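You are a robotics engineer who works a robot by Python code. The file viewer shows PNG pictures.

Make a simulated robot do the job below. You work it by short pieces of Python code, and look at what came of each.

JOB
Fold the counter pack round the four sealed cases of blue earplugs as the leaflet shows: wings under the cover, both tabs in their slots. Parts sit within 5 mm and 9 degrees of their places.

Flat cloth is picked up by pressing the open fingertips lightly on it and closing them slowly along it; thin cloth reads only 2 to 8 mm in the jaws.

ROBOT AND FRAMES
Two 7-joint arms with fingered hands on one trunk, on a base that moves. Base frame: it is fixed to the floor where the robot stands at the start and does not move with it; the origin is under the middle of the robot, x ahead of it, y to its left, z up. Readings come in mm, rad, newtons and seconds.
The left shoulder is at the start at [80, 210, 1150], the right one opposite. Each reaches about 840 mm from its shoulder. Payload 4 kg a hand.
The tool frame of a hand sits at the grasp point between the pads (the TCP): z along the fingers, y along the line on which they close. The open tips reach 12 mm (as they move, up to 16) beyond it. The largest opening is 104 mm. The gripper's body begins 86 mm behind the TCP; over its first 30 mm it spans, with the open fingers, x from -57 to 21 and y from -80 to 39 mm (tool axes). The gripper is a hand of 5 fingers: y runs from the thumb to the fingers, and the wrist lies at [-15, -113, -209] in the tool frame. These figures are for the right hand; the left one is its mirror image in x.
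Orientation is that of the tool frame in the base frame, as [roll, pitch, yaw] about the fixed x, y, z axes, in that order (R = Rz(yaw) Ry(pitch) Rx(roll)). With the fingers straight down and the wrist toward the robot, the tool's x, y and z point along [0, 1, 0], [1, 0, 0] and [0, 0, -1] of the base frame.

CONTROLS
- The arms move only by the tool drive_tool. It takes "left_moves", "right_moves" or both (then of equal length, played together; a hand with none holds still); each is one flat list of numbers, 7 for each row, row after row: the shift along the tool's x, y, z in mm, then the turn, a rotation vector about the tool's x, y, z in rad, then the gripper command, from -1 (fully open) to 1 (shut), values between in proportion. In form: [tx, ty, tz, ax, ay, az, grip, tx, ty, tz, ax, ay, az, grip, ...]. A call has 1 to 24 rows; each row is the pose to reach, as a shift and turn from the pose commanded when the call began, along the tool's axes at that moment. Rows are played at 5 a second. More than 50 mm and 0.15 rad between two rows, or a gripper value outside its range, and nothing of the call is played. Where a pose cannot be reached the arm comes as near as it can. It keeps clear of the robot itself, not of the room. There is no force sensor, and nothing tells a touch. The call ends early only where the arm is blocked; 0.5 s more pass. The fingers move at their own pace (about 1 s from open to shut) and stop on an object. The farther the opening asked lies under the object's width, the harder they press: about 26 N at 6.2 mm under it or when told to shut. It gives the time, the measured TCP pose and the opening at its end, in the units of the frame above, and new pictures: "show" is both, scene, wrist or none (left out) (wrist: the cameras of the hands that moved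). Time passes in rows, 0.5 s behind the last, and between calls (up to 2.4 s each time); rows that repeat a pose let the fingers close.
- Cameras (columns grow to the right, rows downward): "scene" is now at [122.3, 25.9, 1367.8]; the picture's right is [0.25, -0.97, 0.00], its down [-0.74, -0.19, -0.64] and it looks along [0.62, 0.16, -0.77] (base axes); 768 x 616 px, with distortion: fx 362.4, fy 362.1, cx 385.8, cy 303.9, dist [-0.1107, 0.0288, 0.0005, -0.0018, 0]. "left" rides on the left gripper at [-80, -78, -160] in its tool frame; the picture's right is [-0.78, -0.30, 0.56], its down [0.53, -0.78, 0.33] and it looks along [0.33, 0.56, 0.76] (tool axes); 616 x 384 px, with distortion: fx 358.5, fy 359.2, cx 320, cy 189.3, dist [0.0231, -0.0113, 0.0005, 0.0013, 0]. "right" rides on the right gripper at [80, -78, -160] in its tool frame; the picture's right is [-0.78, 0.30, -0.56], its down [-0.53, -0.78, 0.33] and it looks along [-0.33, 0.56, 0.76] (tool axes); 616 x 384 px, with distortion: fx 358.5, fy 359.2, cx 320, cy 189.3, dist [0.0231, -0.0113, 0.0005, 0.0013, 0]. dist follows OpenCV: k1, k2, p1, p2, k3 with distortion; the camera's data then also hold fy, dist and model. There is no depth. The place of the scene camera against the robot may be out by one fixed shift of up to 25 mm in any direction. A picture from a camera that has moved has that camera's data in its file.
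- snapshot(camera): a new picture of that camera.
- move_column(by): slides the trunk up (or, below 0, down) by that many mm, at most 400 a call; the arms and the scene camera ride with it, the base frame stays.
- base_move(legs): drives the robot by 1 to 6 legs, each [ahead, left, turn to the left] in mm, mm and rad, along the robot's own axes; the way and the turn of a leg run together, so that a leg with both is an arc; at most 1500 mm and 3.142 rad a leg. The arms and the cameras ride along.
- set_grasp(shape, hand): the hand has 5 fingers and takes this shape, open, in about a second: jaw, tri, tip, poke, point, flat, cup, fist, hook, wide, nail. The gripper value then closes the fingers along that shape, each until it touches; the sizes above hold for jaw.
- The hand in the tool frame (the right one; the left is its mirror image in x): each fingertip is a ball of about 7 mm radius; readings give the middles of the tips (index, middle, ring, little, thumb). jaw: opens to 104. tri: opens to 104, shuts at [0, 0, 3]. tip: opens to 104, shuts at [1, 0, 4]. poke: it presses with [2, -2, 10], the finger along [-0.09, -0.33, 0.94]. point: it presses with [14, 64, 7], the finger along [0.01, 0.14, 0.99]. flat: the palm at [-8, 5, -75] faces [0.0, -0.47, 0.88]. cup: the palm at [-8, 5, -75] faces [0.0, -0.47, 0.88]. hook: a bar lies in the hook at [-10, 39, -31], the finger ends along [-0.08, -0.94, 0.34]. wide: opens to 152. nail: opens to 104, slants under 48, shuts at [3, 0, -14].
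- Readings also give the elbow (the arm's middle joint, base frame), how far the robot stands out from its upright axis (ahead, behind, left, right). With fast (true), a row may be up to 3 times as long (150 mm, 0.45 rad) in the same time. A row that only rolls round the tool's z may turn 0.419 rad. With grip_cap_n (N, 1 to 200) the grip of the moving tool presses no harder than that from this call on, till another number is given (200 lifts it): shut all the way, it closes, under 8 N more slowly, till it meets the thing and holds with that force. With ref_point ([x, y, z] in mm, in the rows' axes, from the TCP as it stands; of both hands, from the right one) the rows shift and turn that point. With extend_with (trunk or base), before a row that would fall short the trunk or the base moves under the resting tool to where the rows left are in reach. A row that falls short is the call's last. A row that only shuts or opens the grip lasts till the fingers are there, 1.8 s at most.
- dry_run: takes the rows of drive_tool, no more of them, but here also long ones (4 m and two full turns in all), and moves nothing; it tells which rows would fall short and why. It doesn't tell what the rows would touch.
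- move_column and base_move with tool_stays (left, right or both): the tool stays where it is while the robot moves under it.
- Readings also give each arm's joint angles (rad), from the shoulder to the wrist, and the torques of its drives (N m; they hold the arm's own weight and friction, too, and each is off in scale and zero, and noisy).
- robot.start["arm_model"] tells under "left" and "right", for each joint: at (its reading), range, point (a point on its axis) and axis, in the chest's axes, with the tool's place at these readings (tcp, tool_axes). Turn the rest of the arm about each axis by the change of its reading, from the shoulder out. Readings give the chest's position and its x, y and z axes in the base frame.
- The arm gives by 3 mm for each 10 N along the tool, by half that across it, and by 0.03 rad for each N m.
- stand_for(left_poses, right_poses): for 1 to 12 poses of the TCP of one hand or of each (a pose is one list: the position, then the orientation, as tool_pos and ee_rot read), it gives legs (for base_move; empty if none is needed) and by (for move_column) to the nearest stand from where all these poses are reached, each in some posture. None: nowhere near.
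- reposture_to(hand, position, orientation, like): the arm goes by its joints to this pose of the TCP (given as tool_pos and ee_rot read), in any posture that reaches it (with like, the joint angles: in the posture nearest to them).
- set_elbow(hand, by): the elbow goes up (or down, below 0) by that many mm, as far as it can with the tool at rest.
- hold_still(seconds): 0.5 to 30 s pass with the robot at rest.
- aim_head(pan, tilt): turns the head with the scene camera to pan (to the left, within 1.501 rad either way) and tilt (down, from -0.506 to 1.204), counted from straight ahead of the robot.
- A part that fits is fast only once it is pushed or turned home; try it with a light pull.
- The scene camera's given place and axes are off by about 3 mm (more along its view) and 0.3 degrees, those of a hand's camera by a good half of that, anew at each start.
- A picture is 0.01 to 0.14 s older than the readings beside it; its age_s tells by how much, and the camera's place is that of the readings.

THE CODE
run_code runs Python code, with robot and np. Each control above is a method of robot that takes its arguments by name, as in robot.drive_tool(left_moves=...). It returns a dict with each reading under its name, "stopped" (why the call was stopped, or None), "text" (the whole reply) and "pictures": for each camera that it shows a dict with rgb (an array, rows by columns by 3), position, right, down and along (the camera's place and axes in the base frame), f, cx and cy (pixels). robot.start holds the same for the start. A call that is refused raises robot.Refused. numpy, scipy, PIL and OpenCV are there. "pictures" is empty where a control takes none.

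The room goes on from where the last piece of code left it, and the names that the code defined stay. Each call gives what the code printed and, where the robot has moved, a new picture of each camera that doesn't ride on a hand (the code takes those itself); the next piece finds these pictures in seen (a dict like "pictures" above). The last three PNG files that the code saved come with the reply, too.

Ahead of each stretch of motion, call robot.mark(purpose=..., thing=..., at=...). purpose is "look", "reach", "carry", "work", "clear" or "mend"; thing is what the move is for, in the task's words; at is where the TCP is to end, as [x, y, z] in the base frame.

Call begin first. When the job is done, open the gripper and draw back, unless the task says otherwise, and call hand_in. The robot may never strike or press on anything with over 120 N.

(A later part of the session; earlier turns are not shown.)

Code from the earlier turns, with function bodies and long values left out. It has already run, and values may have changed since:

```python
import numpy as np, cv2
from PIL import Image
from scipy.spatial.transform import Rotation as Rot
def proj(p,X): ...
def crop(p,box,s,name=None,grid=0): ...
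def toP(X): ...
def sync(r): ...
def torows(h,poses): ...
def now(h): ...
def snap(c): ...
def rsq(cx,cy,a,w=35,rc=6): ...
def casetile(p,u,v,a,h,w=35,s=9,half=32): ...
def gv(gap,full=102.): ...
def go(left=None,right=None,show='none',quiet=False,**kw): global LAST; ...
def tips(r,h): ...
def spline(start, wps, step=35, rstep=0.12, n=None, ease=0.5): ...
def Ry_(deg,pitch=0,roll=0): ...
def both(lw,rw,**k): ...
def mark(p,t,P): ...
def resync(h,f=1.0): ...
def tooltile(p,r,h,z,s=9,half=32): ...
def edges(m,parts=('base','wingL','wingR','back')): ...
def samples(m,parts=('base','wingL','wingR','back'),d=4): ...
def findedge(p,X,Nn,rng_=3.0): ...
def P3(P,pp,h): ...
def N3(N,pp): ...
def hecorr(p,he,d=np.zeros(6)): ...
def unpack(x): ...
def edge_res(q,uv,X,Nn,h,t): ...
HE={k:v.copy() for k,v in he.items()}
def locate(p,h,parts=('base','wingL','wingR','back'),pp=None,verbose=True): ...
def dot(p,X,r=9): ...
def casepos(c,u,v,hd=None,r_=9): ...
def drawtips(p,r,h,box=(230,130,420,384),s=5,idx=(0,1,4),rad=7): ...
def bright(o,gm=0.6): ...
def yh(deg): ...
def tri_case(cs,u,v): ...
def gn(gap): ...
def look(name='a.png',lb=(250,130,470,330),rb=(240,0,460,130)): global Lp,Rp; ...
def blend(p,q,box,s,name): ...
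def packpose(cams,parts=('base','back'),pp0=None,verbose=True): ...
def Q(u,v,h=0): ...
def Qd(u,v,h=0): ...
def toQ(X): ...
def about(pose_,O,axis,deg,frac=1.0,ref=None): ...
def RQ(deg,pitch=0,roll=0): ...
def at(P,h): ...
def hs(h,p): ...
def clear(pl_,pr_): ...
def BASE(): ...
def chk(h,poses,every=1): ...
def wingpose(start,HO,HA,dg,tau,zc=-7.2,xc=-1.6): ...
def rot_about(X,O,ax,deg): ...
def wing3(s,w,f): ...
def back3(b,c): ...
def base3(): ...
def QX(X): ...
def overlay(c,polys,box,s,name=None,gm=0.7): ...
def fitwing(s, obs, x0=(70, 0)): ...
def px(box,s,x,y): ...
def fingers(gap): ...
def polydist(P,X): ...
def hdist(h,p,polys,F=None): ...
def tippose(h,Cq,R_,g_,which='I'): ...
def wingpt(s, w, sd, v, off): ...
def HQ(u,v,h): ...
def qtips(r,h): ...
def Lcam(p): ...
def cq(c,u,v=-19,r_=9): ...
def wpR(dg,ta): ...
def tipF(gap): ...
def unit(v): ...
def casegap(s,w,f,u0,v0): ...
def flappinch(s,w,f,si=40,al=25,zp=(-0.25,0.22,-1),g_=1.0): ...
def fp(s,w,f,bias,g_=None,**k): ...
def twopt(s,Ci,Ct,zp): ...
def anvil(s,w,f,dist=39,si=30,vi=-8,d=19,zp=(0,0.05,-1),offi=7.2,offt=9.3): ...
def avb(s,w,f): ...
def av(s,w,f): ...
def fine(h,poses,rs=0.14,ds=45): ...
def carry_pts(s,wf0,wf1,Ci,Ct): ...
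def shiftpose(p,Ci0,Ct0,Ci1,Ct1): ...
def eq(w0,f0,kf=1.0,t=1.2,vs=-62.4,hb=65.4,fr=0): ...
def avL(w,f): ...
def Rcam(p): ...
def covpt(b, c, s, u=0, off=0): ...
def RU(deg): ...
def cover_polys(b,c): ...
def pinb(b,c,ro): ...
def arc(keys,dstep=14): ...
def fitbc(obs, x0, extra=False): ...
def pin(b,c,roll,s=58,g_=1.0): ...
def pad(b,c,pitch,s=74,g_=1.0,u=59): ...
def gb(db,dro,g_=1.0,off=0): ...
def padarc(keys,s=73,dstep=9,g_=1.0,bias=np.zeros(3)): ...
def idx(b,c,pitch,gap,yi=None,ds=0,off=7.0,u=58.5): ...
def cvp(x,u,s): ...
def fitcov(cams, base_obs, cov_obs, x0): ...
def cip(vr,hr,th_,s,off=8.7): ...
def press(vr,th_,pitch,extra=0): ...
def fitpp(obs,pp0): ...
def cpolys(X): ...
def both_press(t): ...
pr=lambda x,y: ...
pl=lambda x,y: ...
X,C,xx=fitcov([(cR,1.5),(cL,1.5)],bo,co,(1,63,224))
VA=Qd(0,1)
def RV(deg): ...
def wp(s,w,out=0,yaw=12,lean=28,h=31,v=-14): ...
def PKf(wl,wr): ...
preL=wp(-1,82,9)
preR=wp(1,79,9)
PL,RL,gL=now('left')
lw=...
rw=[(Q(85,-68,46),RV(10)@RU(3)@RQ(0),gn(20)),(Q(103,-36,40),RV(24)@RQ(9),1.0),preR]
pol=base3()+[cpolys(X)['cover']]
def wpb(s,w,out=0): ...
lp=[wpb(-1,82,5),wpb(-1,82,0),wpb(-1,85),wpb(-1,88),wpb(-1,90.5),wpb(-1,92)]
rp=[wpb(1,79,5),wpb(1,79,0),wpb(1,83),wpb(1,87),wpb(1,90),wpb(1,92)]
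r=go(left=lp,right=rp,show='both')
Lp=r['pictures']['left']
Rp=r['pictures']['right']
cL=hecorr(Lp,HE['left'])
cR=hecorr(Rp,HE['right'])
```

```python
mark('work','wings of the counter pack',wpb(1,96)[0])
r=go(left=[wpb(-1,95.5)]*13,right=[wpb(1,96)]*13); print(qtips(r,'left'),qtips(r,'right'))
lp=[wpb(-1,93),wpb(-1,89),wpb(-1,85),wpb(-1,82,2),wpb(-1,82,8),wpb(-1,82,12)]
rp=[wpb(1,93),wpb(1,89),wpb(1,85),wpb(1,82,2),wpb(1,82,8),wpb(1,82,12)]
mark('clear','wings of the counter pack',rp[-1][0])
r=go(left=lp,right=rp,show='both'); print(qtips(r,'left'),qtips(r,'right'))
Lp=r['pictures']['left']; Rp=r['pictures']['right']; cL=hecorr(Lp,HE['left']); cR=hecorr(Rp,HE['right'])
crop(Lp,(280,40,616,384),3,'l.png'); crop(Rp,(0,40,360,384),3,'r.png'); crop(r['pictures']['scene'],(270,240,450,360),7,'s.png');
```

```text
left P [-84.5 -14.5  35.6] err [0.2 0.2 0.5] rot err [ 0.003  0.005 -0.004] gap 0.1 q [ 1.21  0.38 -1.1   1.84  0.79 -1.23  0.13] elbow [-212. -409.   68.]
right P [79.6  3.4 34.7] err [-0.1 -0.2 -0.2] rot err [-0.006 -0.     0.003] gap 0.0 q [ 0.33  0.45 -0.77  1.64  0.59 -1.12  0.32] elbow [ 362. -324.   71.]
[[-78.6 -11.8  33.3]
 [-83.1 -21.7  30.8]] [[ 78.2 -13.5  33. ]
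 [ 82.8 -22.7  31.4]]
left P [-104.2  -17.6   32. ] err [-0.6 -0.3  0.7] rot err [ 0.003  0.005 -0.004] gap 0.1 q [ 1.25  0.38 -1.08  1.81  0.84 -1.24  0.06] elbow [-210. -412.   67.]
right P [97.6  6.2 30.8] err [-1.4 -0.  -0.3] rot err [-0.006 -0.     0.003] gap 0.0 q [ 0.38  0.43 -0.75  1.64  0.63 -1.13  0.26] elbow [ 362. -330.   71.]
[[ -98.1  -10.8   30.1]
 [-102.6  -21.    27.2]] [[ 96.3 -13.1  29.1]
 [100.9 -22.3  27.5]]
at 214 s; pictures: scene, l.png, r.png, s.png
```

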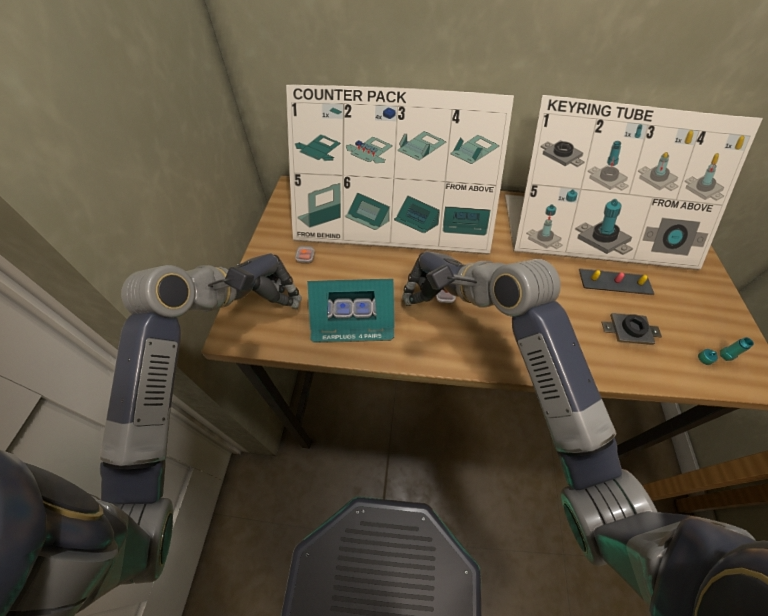

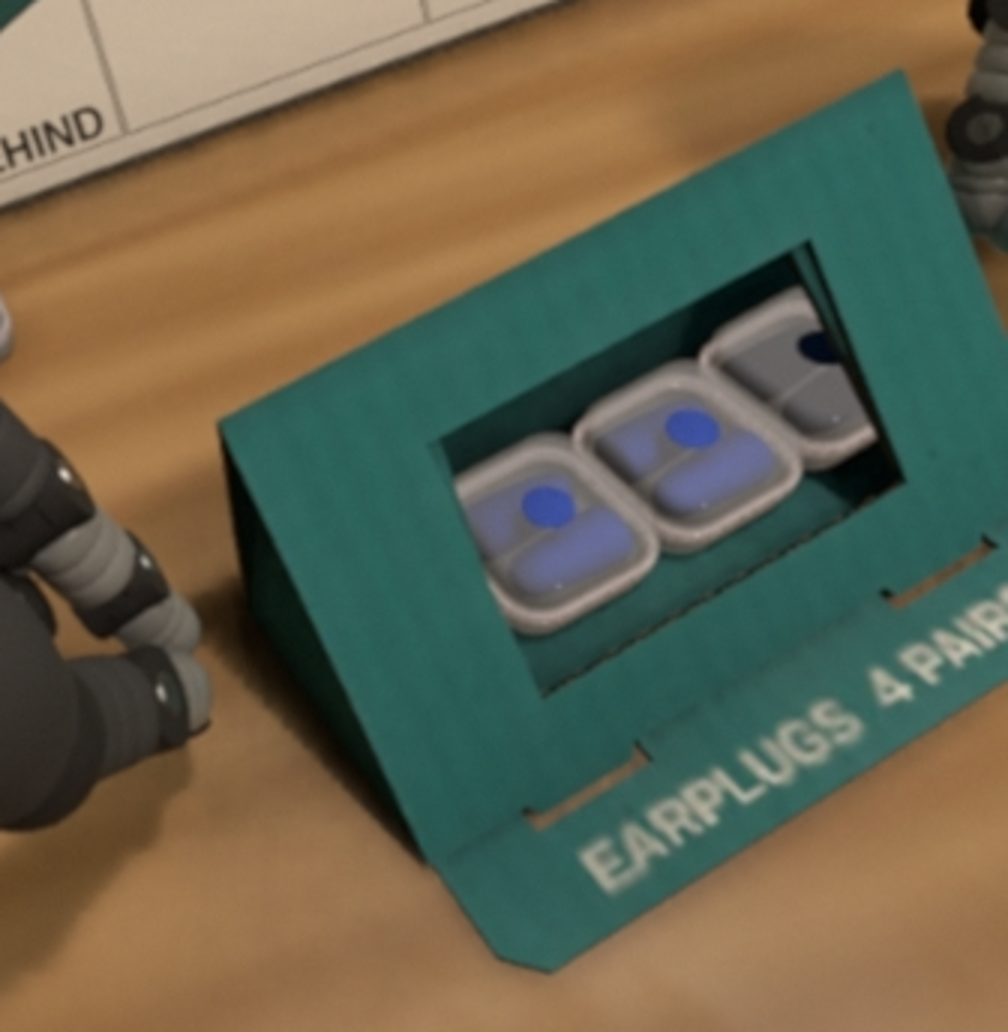

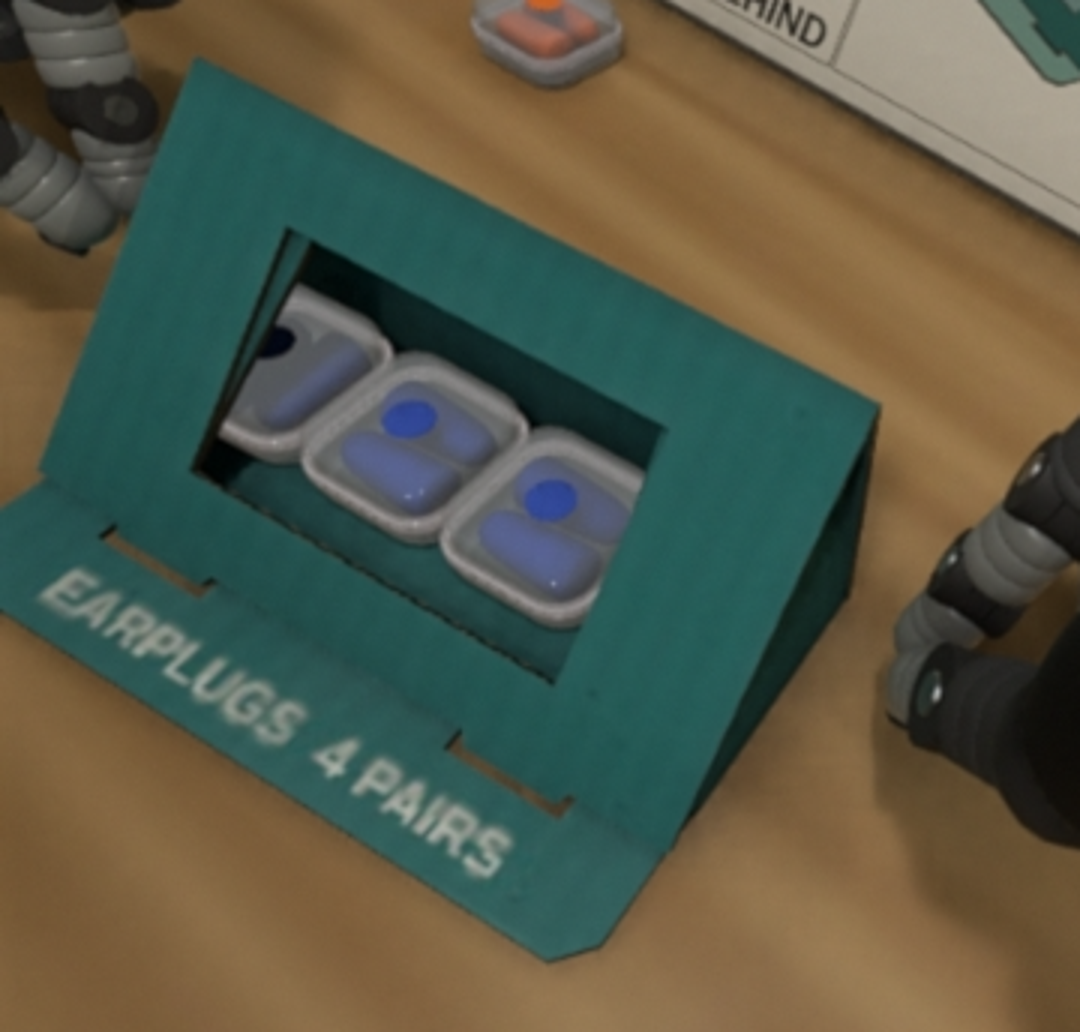

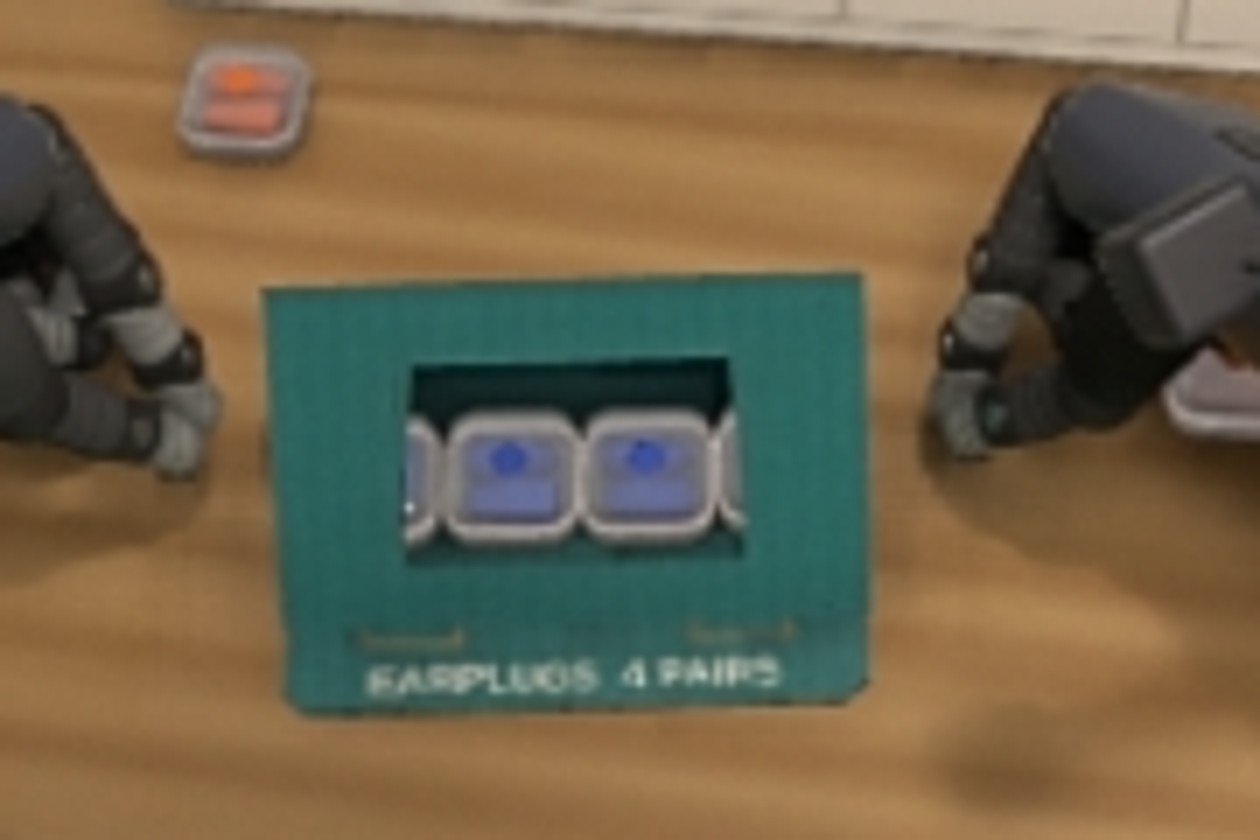

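```python
pl=lambda x,y:px((280,40),3,x,y); pr=lambda x,y:px((0,40),3,x,y)
bo=[(0,(68,-84.6),pr(549,961)),(0,(74,-78.6),pr(598,946)),(1,(-68,-84.6),pl(551,971)),(1,(-74,-78.6),pl(500,957)),(0,(54.8,-65.5),pr(562,818)),(0,(-29.1,-65.5),pr(207,598)),(1,(-54.8,-65.5),pl(539,832)),(1,(29.1,-65.5),pl(897,610))]
co=[(0,(-75,0),pr(195,57)),(0,(75,0),pr(881,405)),(0,(-75,87.8),pr(40,470)),(0,(-42.9,19.3),pr(287,226)),(0,(42.9,19.3),pr(667,428)),(0,(-42.9,70.8),pr(191,469)),(0,(42.9,70.8),pr(552,686)),
    (1,(-75,0),pl(217,423)),(1,(75,0),pl(903,68)),(1,(42.9,19.3),pl(811,239)),(1,(42.9,70.8),pl(907,483)),(1,(-42.9,70.8),pl(544,698))]
X,C,xx=fitcov([(cR,1.5),(cL,1.5)],bo,co,(1,63,225))
bxR=(40,95,150,215); bxL=(500,100,610,220)
a=overlay(C[0],[wing3(-1,97,82)[1]],bxR,6,gm=0.5); b=overlay(C[1],[wing3(1,97,82)[1]],bxL,6,gm=0.5)
Image.fromarray(np.hstack([a,b])).save('w.png')
bxR2=(210,160,320,340); bxL2=(330,160,440,340)
a=overlay(C[0],[wing3(1,97,82)[0]],bxR2,6,gm=0.4); b=overlay(C[1],[wing3(-1,97,82)[0]],bxL2,6,gm=0.4)
Image.fromarray(np.hstack([a,b])).save('a.png')
```

```text
ridge v,h,theta [ -0.4  64.3 225.2] cam d [array([0.9, 0.3, 0.8]), array([ 0.5, -0.8, -0.6])] res [-0.6 -0.3  1.  -0.3  0.4  0.4 -0.6  0.  -0.3  0.5 -1.2  0.1 -0.6 -0.1
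 -0.5 -0.  -0.1  0.6 -1.   1.  -0.8  0.9  0.7 -1.2  1.6 -0.6  0.  -0.1
  1.1 -0.5  1.3  0.8  0.8  0.7 -0.4 -1.3  0.4 -0.8 -0.4 -0.1]
at 214 s; pictures: w.png, a.png
```

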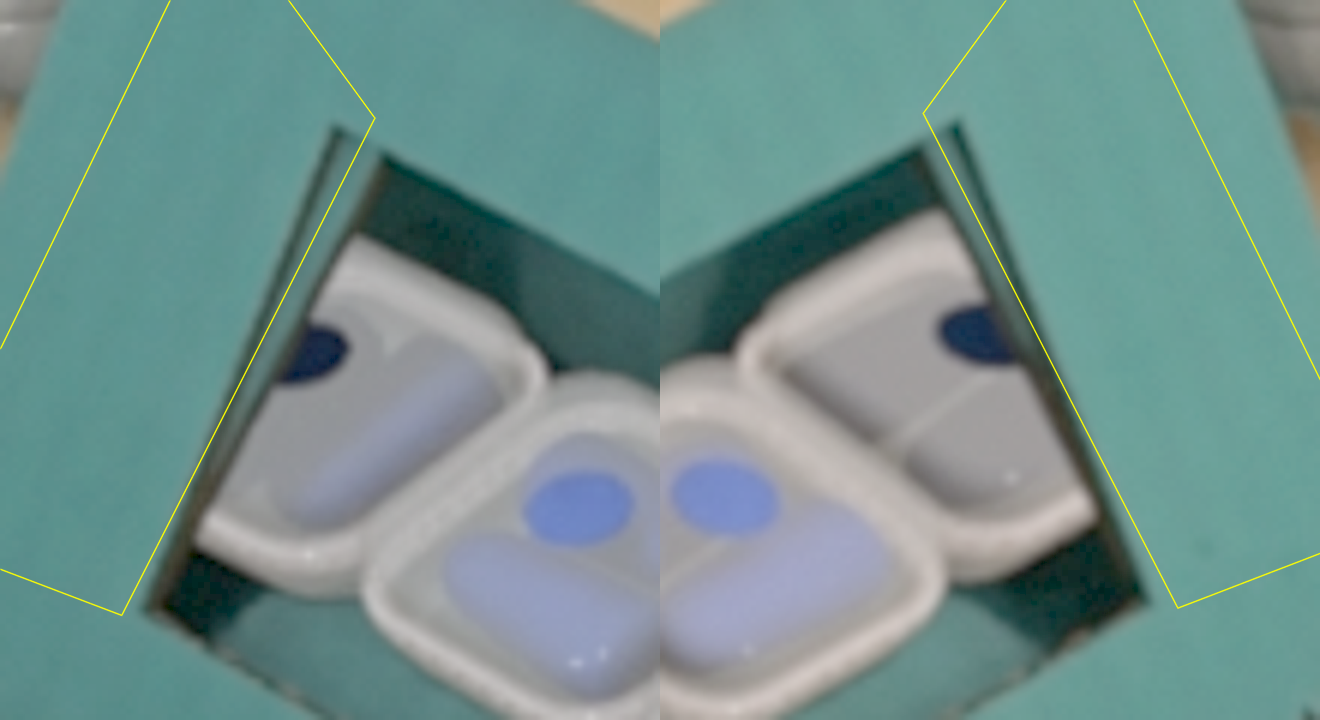

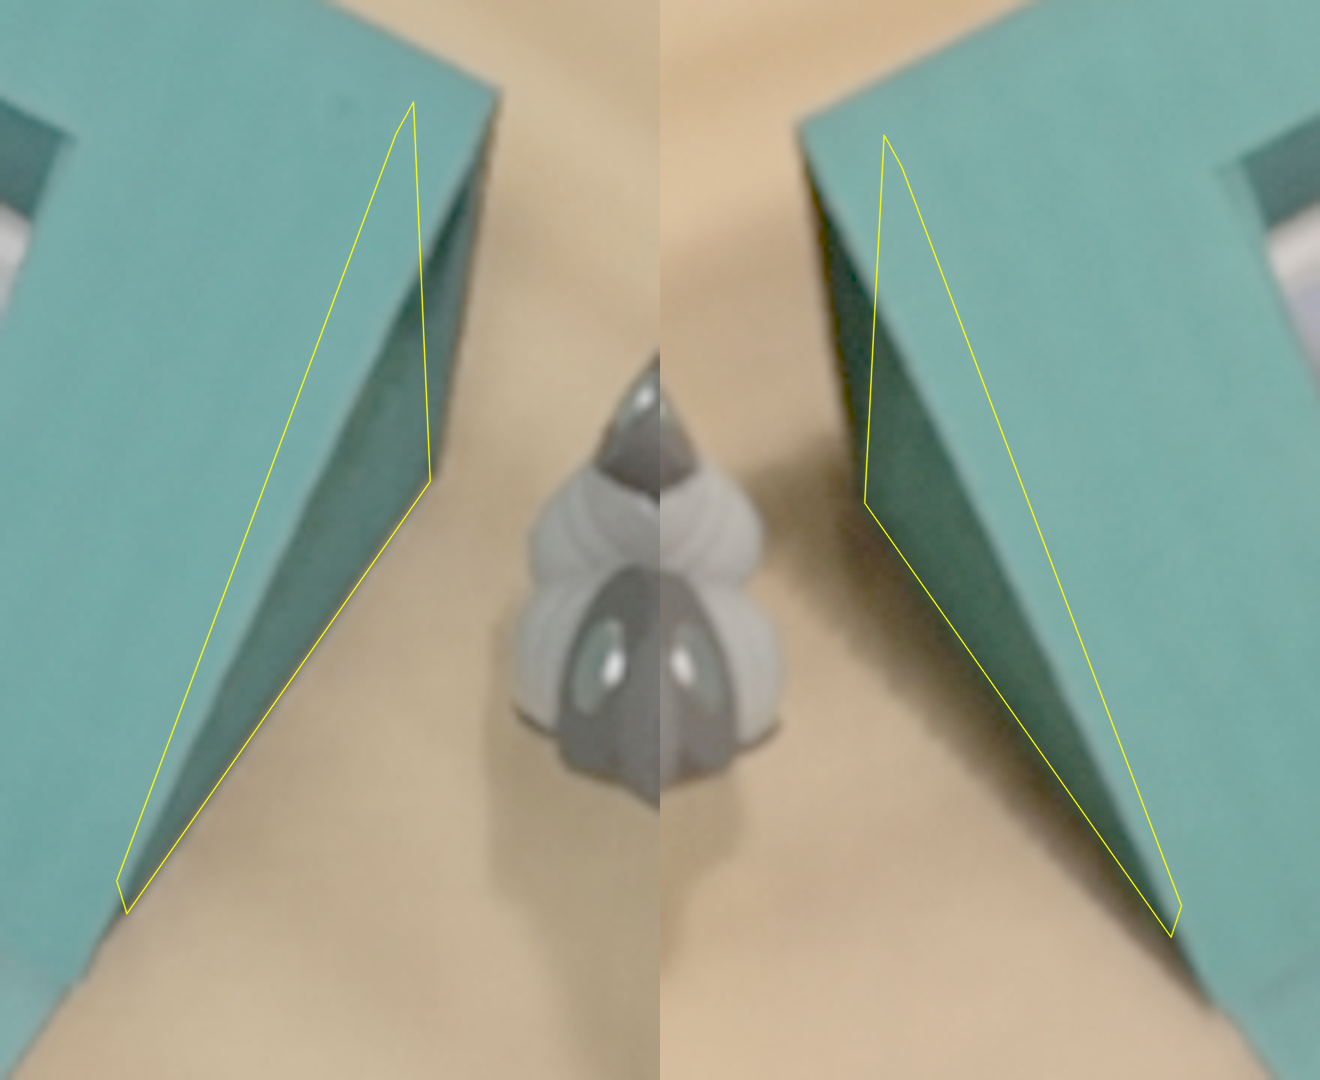

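```python
def avg(cam,n=10): return np.mean([snap(cam)['rgb'].astype(float) for _ in range(n)],0)
AR=avg('right'); AL=avg('left')
def strech(A,box,s,lo,hi):
    x=A[box[1]:box[3],box[0]:box[2]]; x=cv2.resize(x.astype(np.float32),None,fx=s,fy=s,interpolation=cv2.INTER_CUBIC); return np.ascontiguousarray(np.clip((x-lo)/(hi-lo)*255,0,255).astype(np.uint8))
bxR2=(255,165,310,270); bxL2=(340,170,395,275); ims=[]
for A,bx,c,s in ((AR,bxR2,C[0],1),(AL,bxL2,C[1],-1)):
    o=strech(A,bx,10,0,70)
    for w,col in ((90,(255,255,0)),(95,(255,0,255)),(100,(255,0,0))):
        for hh in (10,20,30,40):
            uv=(proj(c,QX(wingpt(s,w,hh,-0.5,0.7)))[0]+0.5-np.array(bx[:2]))*10; cv2.circle(o,tuple(int(k) for k in uv),2,col,-1)
    ims.append(o)
Image.fromarray(np.hstack(ims)).save('a.png')
```

```text
at 228 s; pictures: a.png
```

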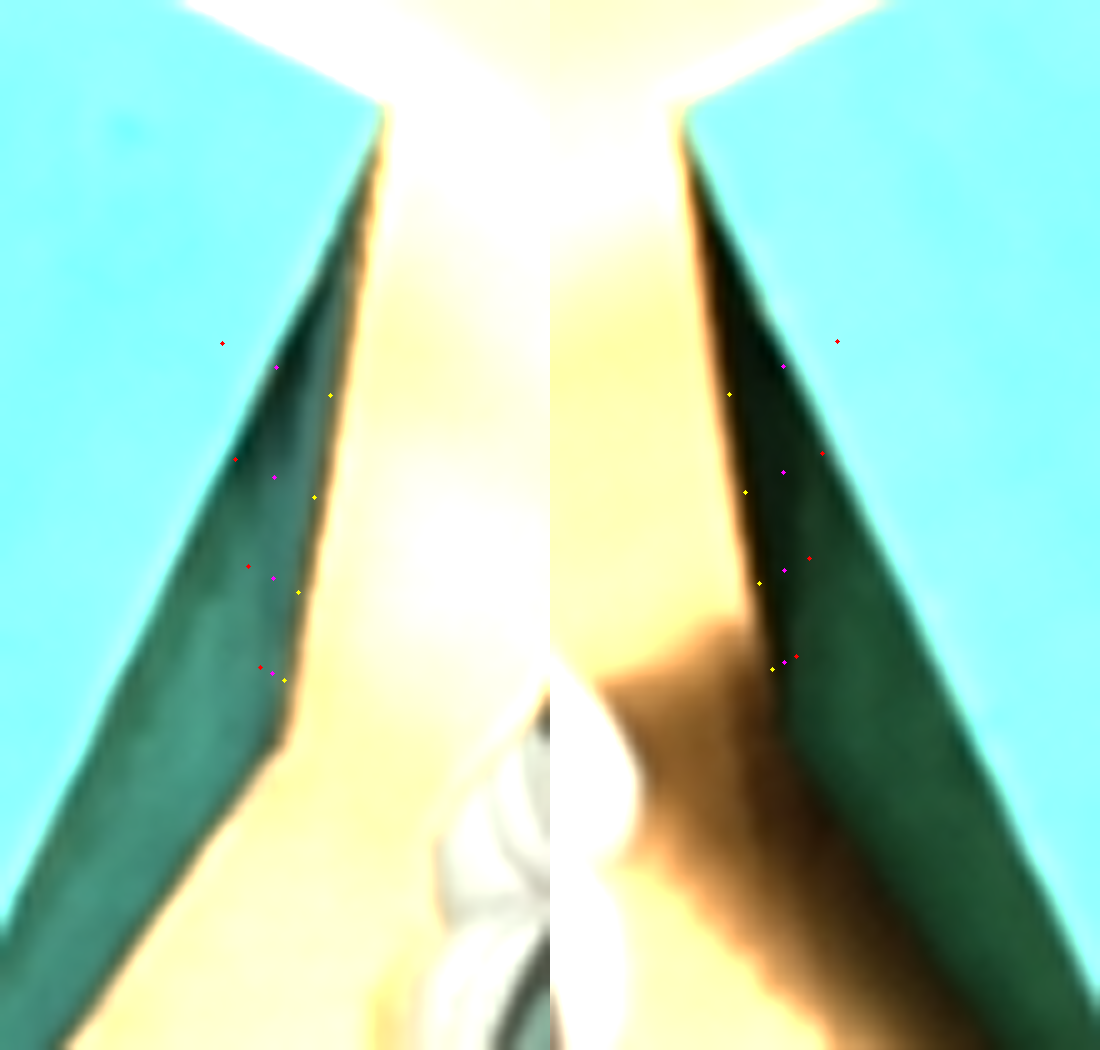

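```python
GP=60; NRM=np.array([0,np.sin(np.radians(X[2])),-np.cos(np.radians(X[2]))])
def hk(s,u,depth,sv=32,f=1.0,gap=GP,yaw=84,roll=38,lean=8):
    R1=RU(roll)@RV(s*lean)@RQ(s*yaw); R0_=wp(s,90)[1]
    R_=R0_@Rot.from_rotvec(Rot.from_matrix(R0_.T@R1).as_rotvec()*f).as_matrix()
    return (QX(cvp(X,s*u,sv)-NRM*depth)[0]-R_@np.array([0.4*s,gap/2+6.5,3.7]),R_,gn(gap))
def bars():
    def R4(u0,u1,s0,s1): return np.array([cvp(X,u0,s0),cvp(X,u1,s0),cvp(X,u1,s1),cvp(X,u0,s1)])
    return [R4(-75,75,0,19.3),R4(-75,75,70.8,87.8),R4(-75,-42.9,0,87.8),R4(42.9,75,0,87.8),cpolys(X)['back']]
def fdist(pl_,pr_,g):
    F=tipF(g); S=np.concatenate([F[k] for k in 'ITMRL']); a=pl_[0]+(S[:,:3]*[-1,1,1])@pl_[1].T; b=pr_[0]+S[:,:3]@pr_[1].T
    return round((np.linalg.norm(a[:,None]-b[None],axis=2)-S[:,3][:,None]-S[:,3][None]).min())
W_={s:[hk(s,98,-12,f=0.25,gap=12),hk(s,70,-24,f=0.62,gap=38),hk(s,36,-22,f=0.95),hk(s,28,-10),hk(s,28,5.5)] for s in (1,-1)}
lp,rp=both(W_[-1][:4],W_[1][:4],step=22,ease=0.6); print(len(lp))
for a,b in list(zip(lp,rp))+[(hk(-1,u,5.5),hk(1,u,5.5)) for u in (28,37)]:
    g_=(1-a[2])*52; S_,rr=hs('left',a); Pw=toP(S_)
    print(toQ(b[0]).round(),round(g_),'hands',clear(a,b),fdist(a,b,g_),hdist('right',b,bars(),tipF(g_)),'wall',round((Pw[:,0]-rr).min()+318))
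chk('left',lp,5); chk('right',rp,5)
d=robot.dry_run(left_moves=torows('left',lp+[hk(-1,28,5.5),hk(-1,37.8,5.5)]),right_moves=torows('right',rp+[hk(1,28,5.5),hk(1,37.8,5.5)])); print(d['text'][:600])
```

```text
16
[103. -22.  34.] 1 hands (192, (0, 0)) 185 {'I': 20, 'T': 21, 'M': 40, 'R': 56, 'L': 74, 'B': 59} wall 42
[104. -27.  39.] 3 hands (195, (0, 0)) 186 {'I': 19, 'T': 23, 'M': 39, 'R': 55, 'L': 73, 'B': 62} wall 41
[106. -33.  44.] 6 hands (189, (10, 10)) 187 {'I': 19, 'T': 27, 'M': 40, 'R': 55, 'L': 72, 'B': 65} wall 41
[106. -39.  48.] 9 hands (180, (10, 10)) 184 {'I': 19, 'T': 32, 'M': 41, 'R': 54, 'L': 71, 'B': 69} wall 41
[105. -43.  50.] 13 hands (167, (10, 10)) 174 {'I': 18, 'T': 35, 'M': 41, 'R': 52, 'L': 69, 'B': 70} wall 43
[102. -47.  52.] 18 hands (151, (10, 10)) 158 {'I': 17, 'T': 37, 'M': 42, 'R': 50, 'L': 65, 'B': 71} wall 45
[ 99. -50.  53.] 23 hands (134, (10, 10)) 141 {'I': 15, 'T': 38, 'M': 43, 'R': 48, 'L': 62, 'B': 72} wall 48
[ 96. -53.  53.] 29 hands (118, (10, 10)) 122 {'I': 15, 'T': 40, 'M': 45, 'R': 48, 'L': 60, 'B': 74} wall 50
[ 93. -53.  54.] 35 hands (103, (10, 10)) 103 {'I': 17, 'T': 40, 'M': 48, 'R': 49, 'L': 59, 'B': 75} wall 53
[ 90. -52.  54.] 41 hands (90, (10, 10)) 87 {'I': 17, 'T': 40, 'M': 50, 'R': 49, 'L': 58, 'B': 76} wall 55
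[ 88. -51.  54.] 48 hands (78, (10, 10)) 69 {'I': 18, 'T': 40, 'M': 51, 'R': 50, 'L': 58, 'B': 76} wall 57
[ 84. -49.  53.] 54 hands (66, (10, 10)) 53 {'I': 17, 'T': 38, 'M': 51, 'R': 51, 'L': 58, 'B': 76} wall 60
[ 79. -47.  53.] 58 hands (55, (10, 10)) 39 {'I': 17, 'T': 35, 'M': 50, 'R': 52, 'L': 58, 'B': 75} wall 63
[ 75. -44.  53.] 60 hands (44, (10, 10)) 29 {'I': 16, 'T': 31, 'M': 48, 'R': 52, 'L': 58, 'B': 74} wall 65
[ 70. -40.  51.] 60 hands (34, (10, 10)) 19 {'I': 15, 'T': 25, 'M': 44, 'R': 48, 'L': 56, 'B': 71} wall 68
[ 65. -32.  46.] 60 hands (24, (10, 10)) 9 {'I': 9, 'T': 18, 'M': 35, 'R': 39, 'L': 48, 'B': 62} wall 72
[ 65. -21.  35.] 60 hands (24, (10, 10)) 9 {'I': 5, 'T': 21, 'M': 20, 'R': 24, 'L': 33, 'B': 47} wall 71
[ 74. -21.  35.] 60 hands (42, (10, 10)) 27 {'I': 1, 'T': 29, 'M': 20, 'R': 24, 'L': 33, 'B': 47} wall 62
[-103.  -19.   35.] z [ 0.44  0.07 -0.89] q [ 1.3   0.35 -1.1   1.84  0.85 -1.26 -0.02] e 0.0 elb [-204. -414.   64.] clear (192, (0, 0))
[-102.  -45.   52.] z [ 0.25  0.2  -0.95] q [ 1.47  0.27 -1.19  1.96  0.91 -1.32 -0.55] e 0.0 elb [-183. -433.   58.] clear (184, (10, 10))
[-86. -53.  54.] z [ 0.09  0.45 -0.89] q [ 1.6   0.22 -1.33  2.    1.   -1.33 -1.21] e 0.0 elb [-171. -443.   55.] clear (161, (10, 8))
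[-65. -32.  46.] z [ 0.06  0.62 -0.78] q [ 1.47  0.33 -1.36  1.92  1.07 -1.22 -1.57] e 0.0 elb [-204. -432.   64.] clear (131, (10, 8))
[-65. -32.  46.] z [ 0.06  0.62 -0.78] q [ 1.47  0.33 -1.36  1.92  1.07 -1.22 -1.57] e 0.0 elb [-204. -432.   64.] clear (131, (10, 8))
[103. -22.  34.] z [-0.45 -0.05 -0.89] q [ 0.39  0.43 -0.76  1.66  0.64 -1.14  0.21] e 0.0 elb [ 367. -329.   69.] clear (192, (0, 0))
[102. -47.  52.] z [-0.3   0.13 -0.95] q [ 0.5   0.37 -0.86  1.8   0.69 -1.14 -0.27] e 0.0 elb [ 371. -348.   64.] clear (185, (10, 10))
[ 88. -51.  54.] z [-0.2   0.41 -0.89] q [ 0.57  0.38 -0.99  1.81  0.81 -1.09 -0.9 ] e 0.0 elb [ 381. -350.   66.] clear (161, (8, 10))
[ 65. -32.  46.] z [-0.22  0.59 -0.78] q [ 0.53  0.48 -1.07  1.71  0.91 -1.   -1.29] e 0.0 elb [ 392. -323.   77.] clear (131, (8, 10))
[ 65. -32.  46.] z [-0.22  0.59 -0.78] q [ 0.53  0.48 -1.07  1.71  0.91 -1.   -1.29] e 0.0 elb [ 392. -323.   77.] clear (131, (8, 10))
every row is in reach
left fingertips at the last pose, as now bent (base frame): [[468.0, 377.0, 832.0], [437.0, 379.0, 885.0], [442.0, 387.0, 901.0], [446.0, 392.0, 912.0], [466.0, 386.0, 834.0]]
right fingertips at the last pose, as now bent (base frame): [[532.0, 254.0, 833.0], [513.0, 225.0, 887.0], [524.0, 224.0, 902.0], [530.0, 224.0, 913.0], [538.0, 245.0, 834.0]]
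at 230 s; pictures: scene
```

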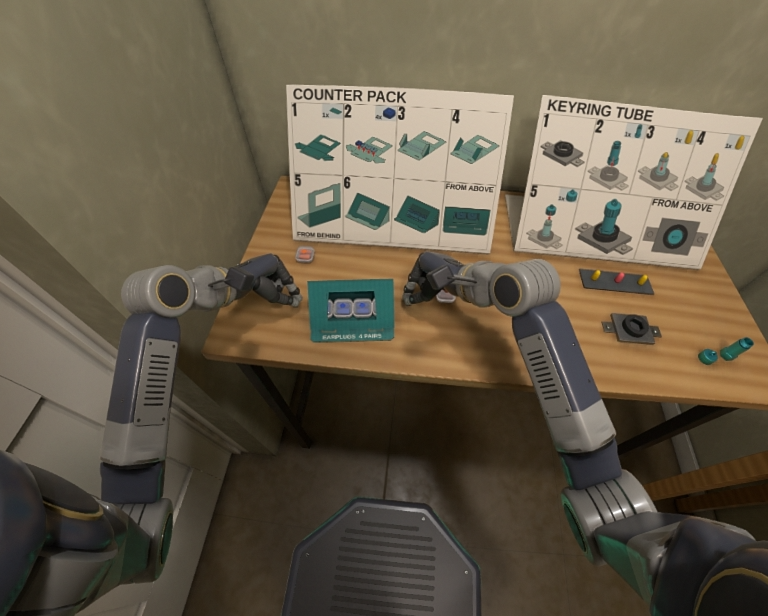

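```python
W_={s:[hk(s,98,-12,f=0.25,gap=12,lean=10),hk(s,70,-24,f=0.62,gap=38,lean=10),hk(s,40,-20,f=0.95,lean=10),hk(s,30.5,-11,lean=10)] for s in (1,-1)}
lp,rp=both(W_[-1],W_[1],step=22,ease=0.6)
mark('mend','flaps of the wings',hk(1,37.8,5.5,lean=10)[0])
r=go(left=lp,right=rp,show='both'); print(qtips(r,'left'),qtips(r,'right'),cvp(X,30.5,32)+NRM*11)
Lp=r['pictures']['left']; Rp=r['pictures']['right']; cL=hecorr(Lp,HE['left']); cR=hecorr(Rp,HE['right'])
win=np.array([cvp(X,-42.9,19.3),cvp(X,42.9,19.3),cvp(X,42.9,70.8),cvp(X,-42.9,70.8)]); pol=base3()+[cpolys(X)['cover'],win]
overlay(cL,pol,(150,0,550,384),2.6,'l.png'); overlay(cR,pol,(80,0,480,384),2.6,'r.png'); crop(r['pictures']['scene'],(270,240,450,360),7,'s.png');
```

```text
left P [-67.2 -31.3  46.5] err [-0.4 -1.2  1.3] rot err [ 0.004 -0.005  0.003] gap 59.0 q [ 1.46  0.39 -1.36  1.9   1.15 -1.2  -1.57] elbow [-223. -435.   67.]
right P [ 64.2 -14.2  45.8] err [-1.7 -1.8  0.6] rot err [-0.002  0.002  0.002] gap 58.4 q [ 0.55  0.48 -1.06  1.7   0.98 -1.   -1.35] elbow [ 392. -328.   78.]
[[ -30.5  -30.9   50.9]
 [-103.6  -30.4   36.6]] [[ 28.  -31.3  50. ]
 [102.3 -29.4  35.2]] [ 30.5        -30.77486369  49.40939061]
at 235 s; pictures: scene, l.png, r.png, s.png
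```

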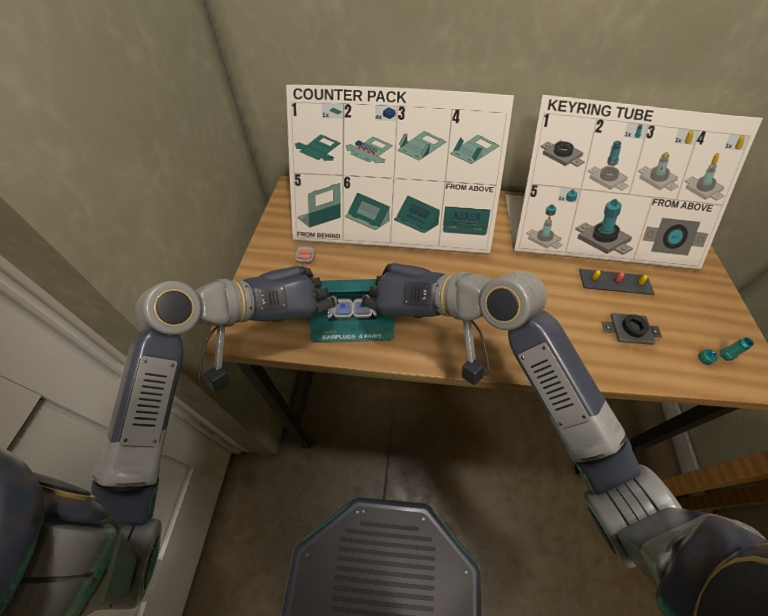

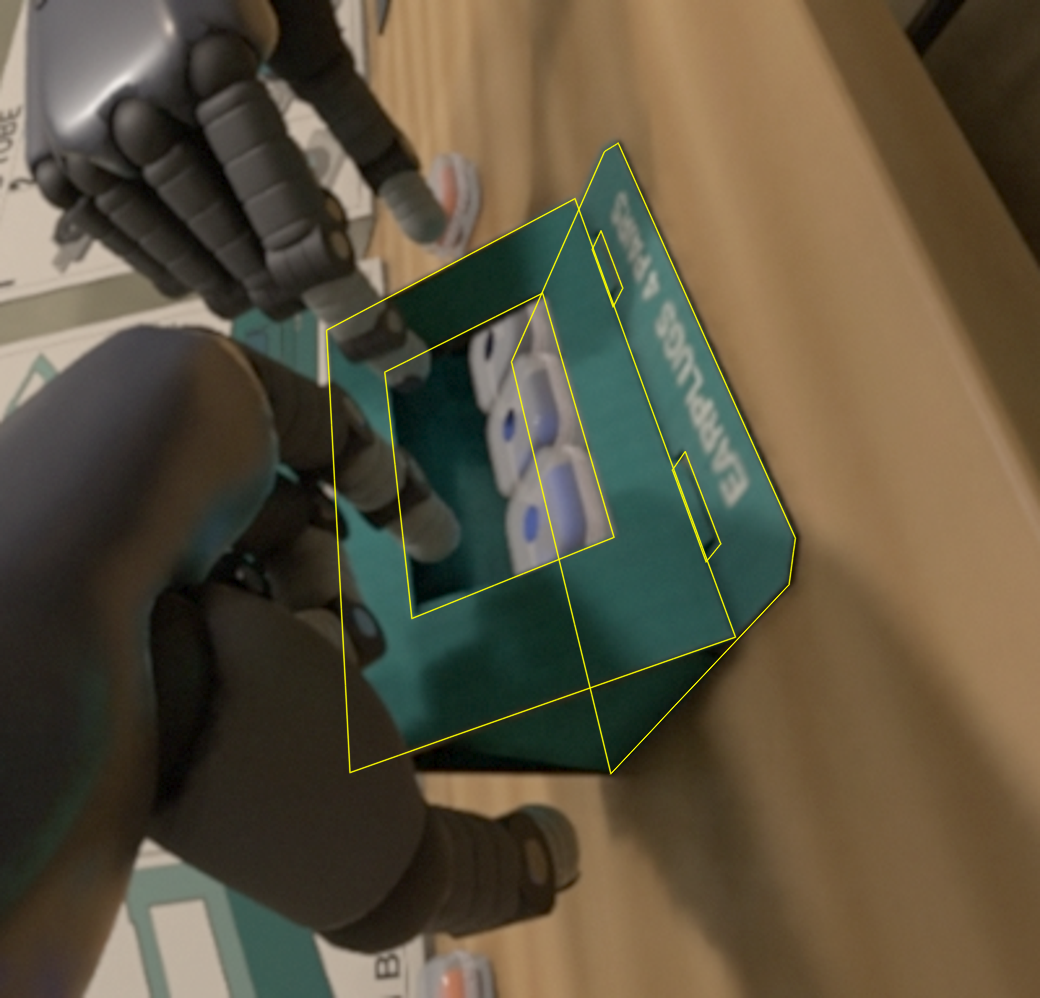

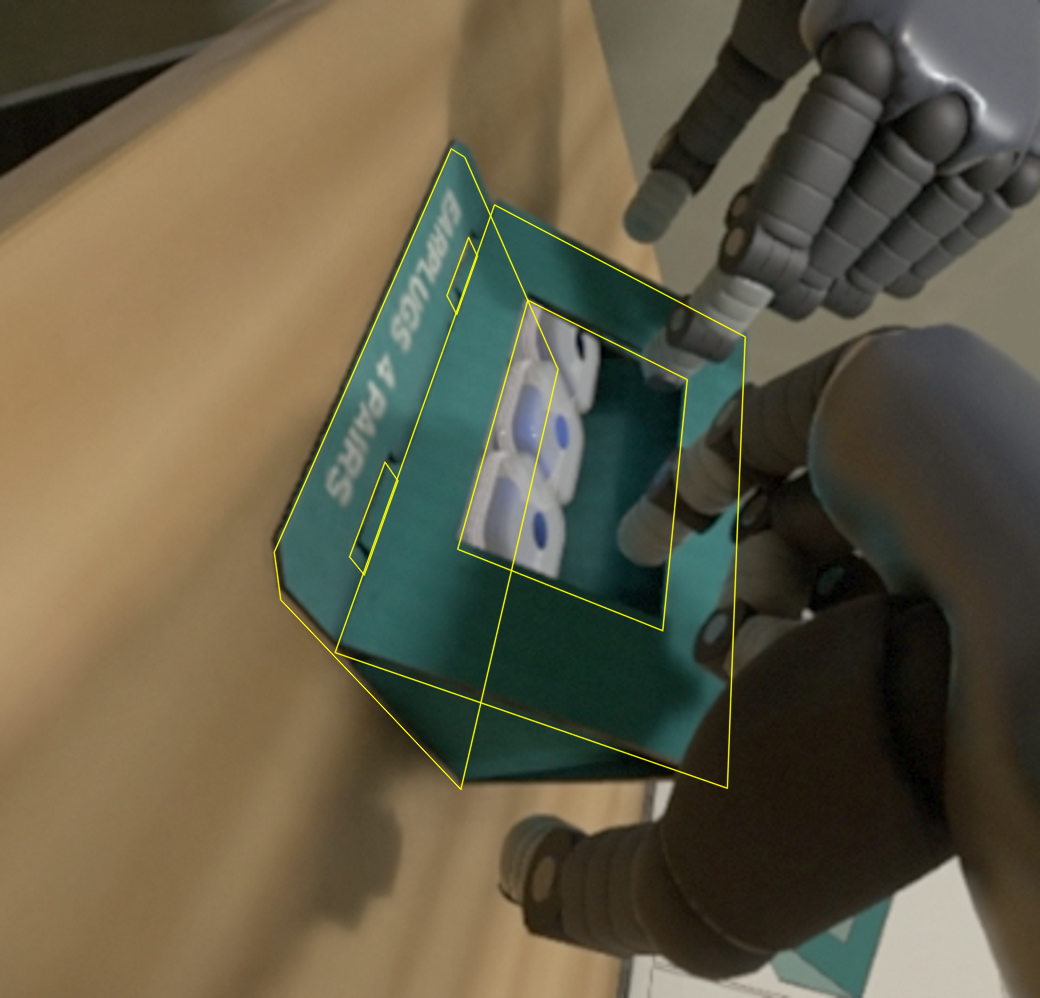

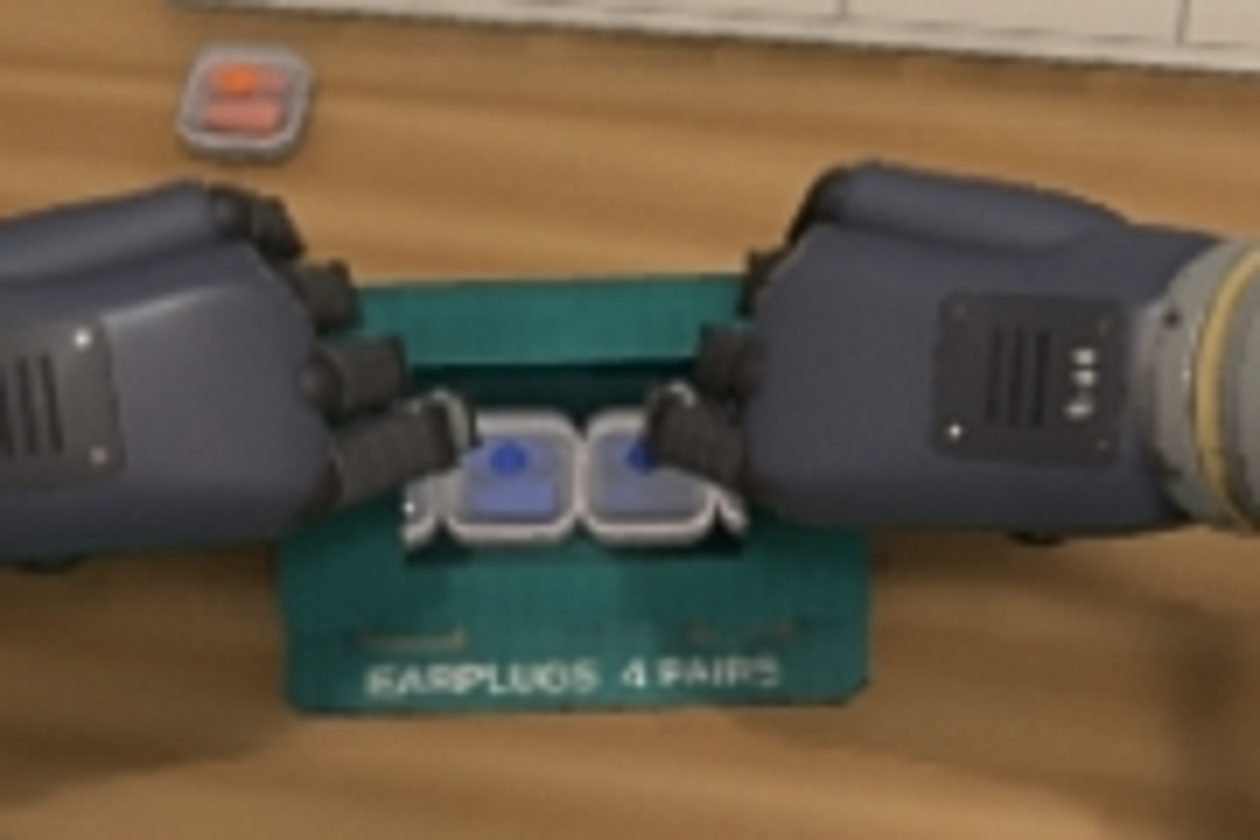

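```python
ks=[(30.2,-6),(30,0),(30,4.5),(31,6),(33.5,6),(35.8,6),(37.3,6)]
lp=[hk(-1,u,d+0.8,lean=10) for u,d in ks]; rp=[hk(1,u,d,lean=10) for u,d in ks]
r=go(left=lp,right=rp,show='both'); print(qtips(r,'left'),qtips(r,'right'),cvp(X,37.3,32)-NRM*6,r['left_fingertips'][0],r['right_fingertips'][0])
Lp=r['pictures']['left']; Rp=r['pictures']['right']; cL=hecorr(Lp,HE['left']); cR=hecorr(Rp,HE['right'])
overlay(cL,[],(250,40,480,350),3.4,'l.png',gm=0.5); overlay(cR,[],(150,40,380,350),3.4,'r.png',gm=0.5); crop(r['pictures']['scene'],(270,240,450,360),7,'s.png');
```

```text
left P [-75.4 -18.8  32.5] err [-0.2 -0.3 -0.2] rot err [ 0.004 -0.006 -0.   ] gap 59.5 q [ 1.42  0.41 -1.33  1.82  1.18 -1.16 -1.62] elbow [-227. -428.   68.]
right P [70.   0.1 32.6] err [-1.  -0.3 -0.6] rot err [-0.001 -0.004  0.003] gap 58.8 q [ 0.55  0.49 -1.05  1.63  1.03 -0.97 -1.42] elbow [ 394. -328.   80.]
[[ -37.   -17.3   37. ]
 [-110.1  -17.    22.6]] [[ 35.6 -17.7  36.8]
 [109.9 -16.   22. ]] [ 37.3        -18.72234502  37.42036255] [0.6, 37.1, 4.1] [-0.3, 37.1, 4.5]
at 237 s; pictures: scene, l.png, r.png, s.png
```

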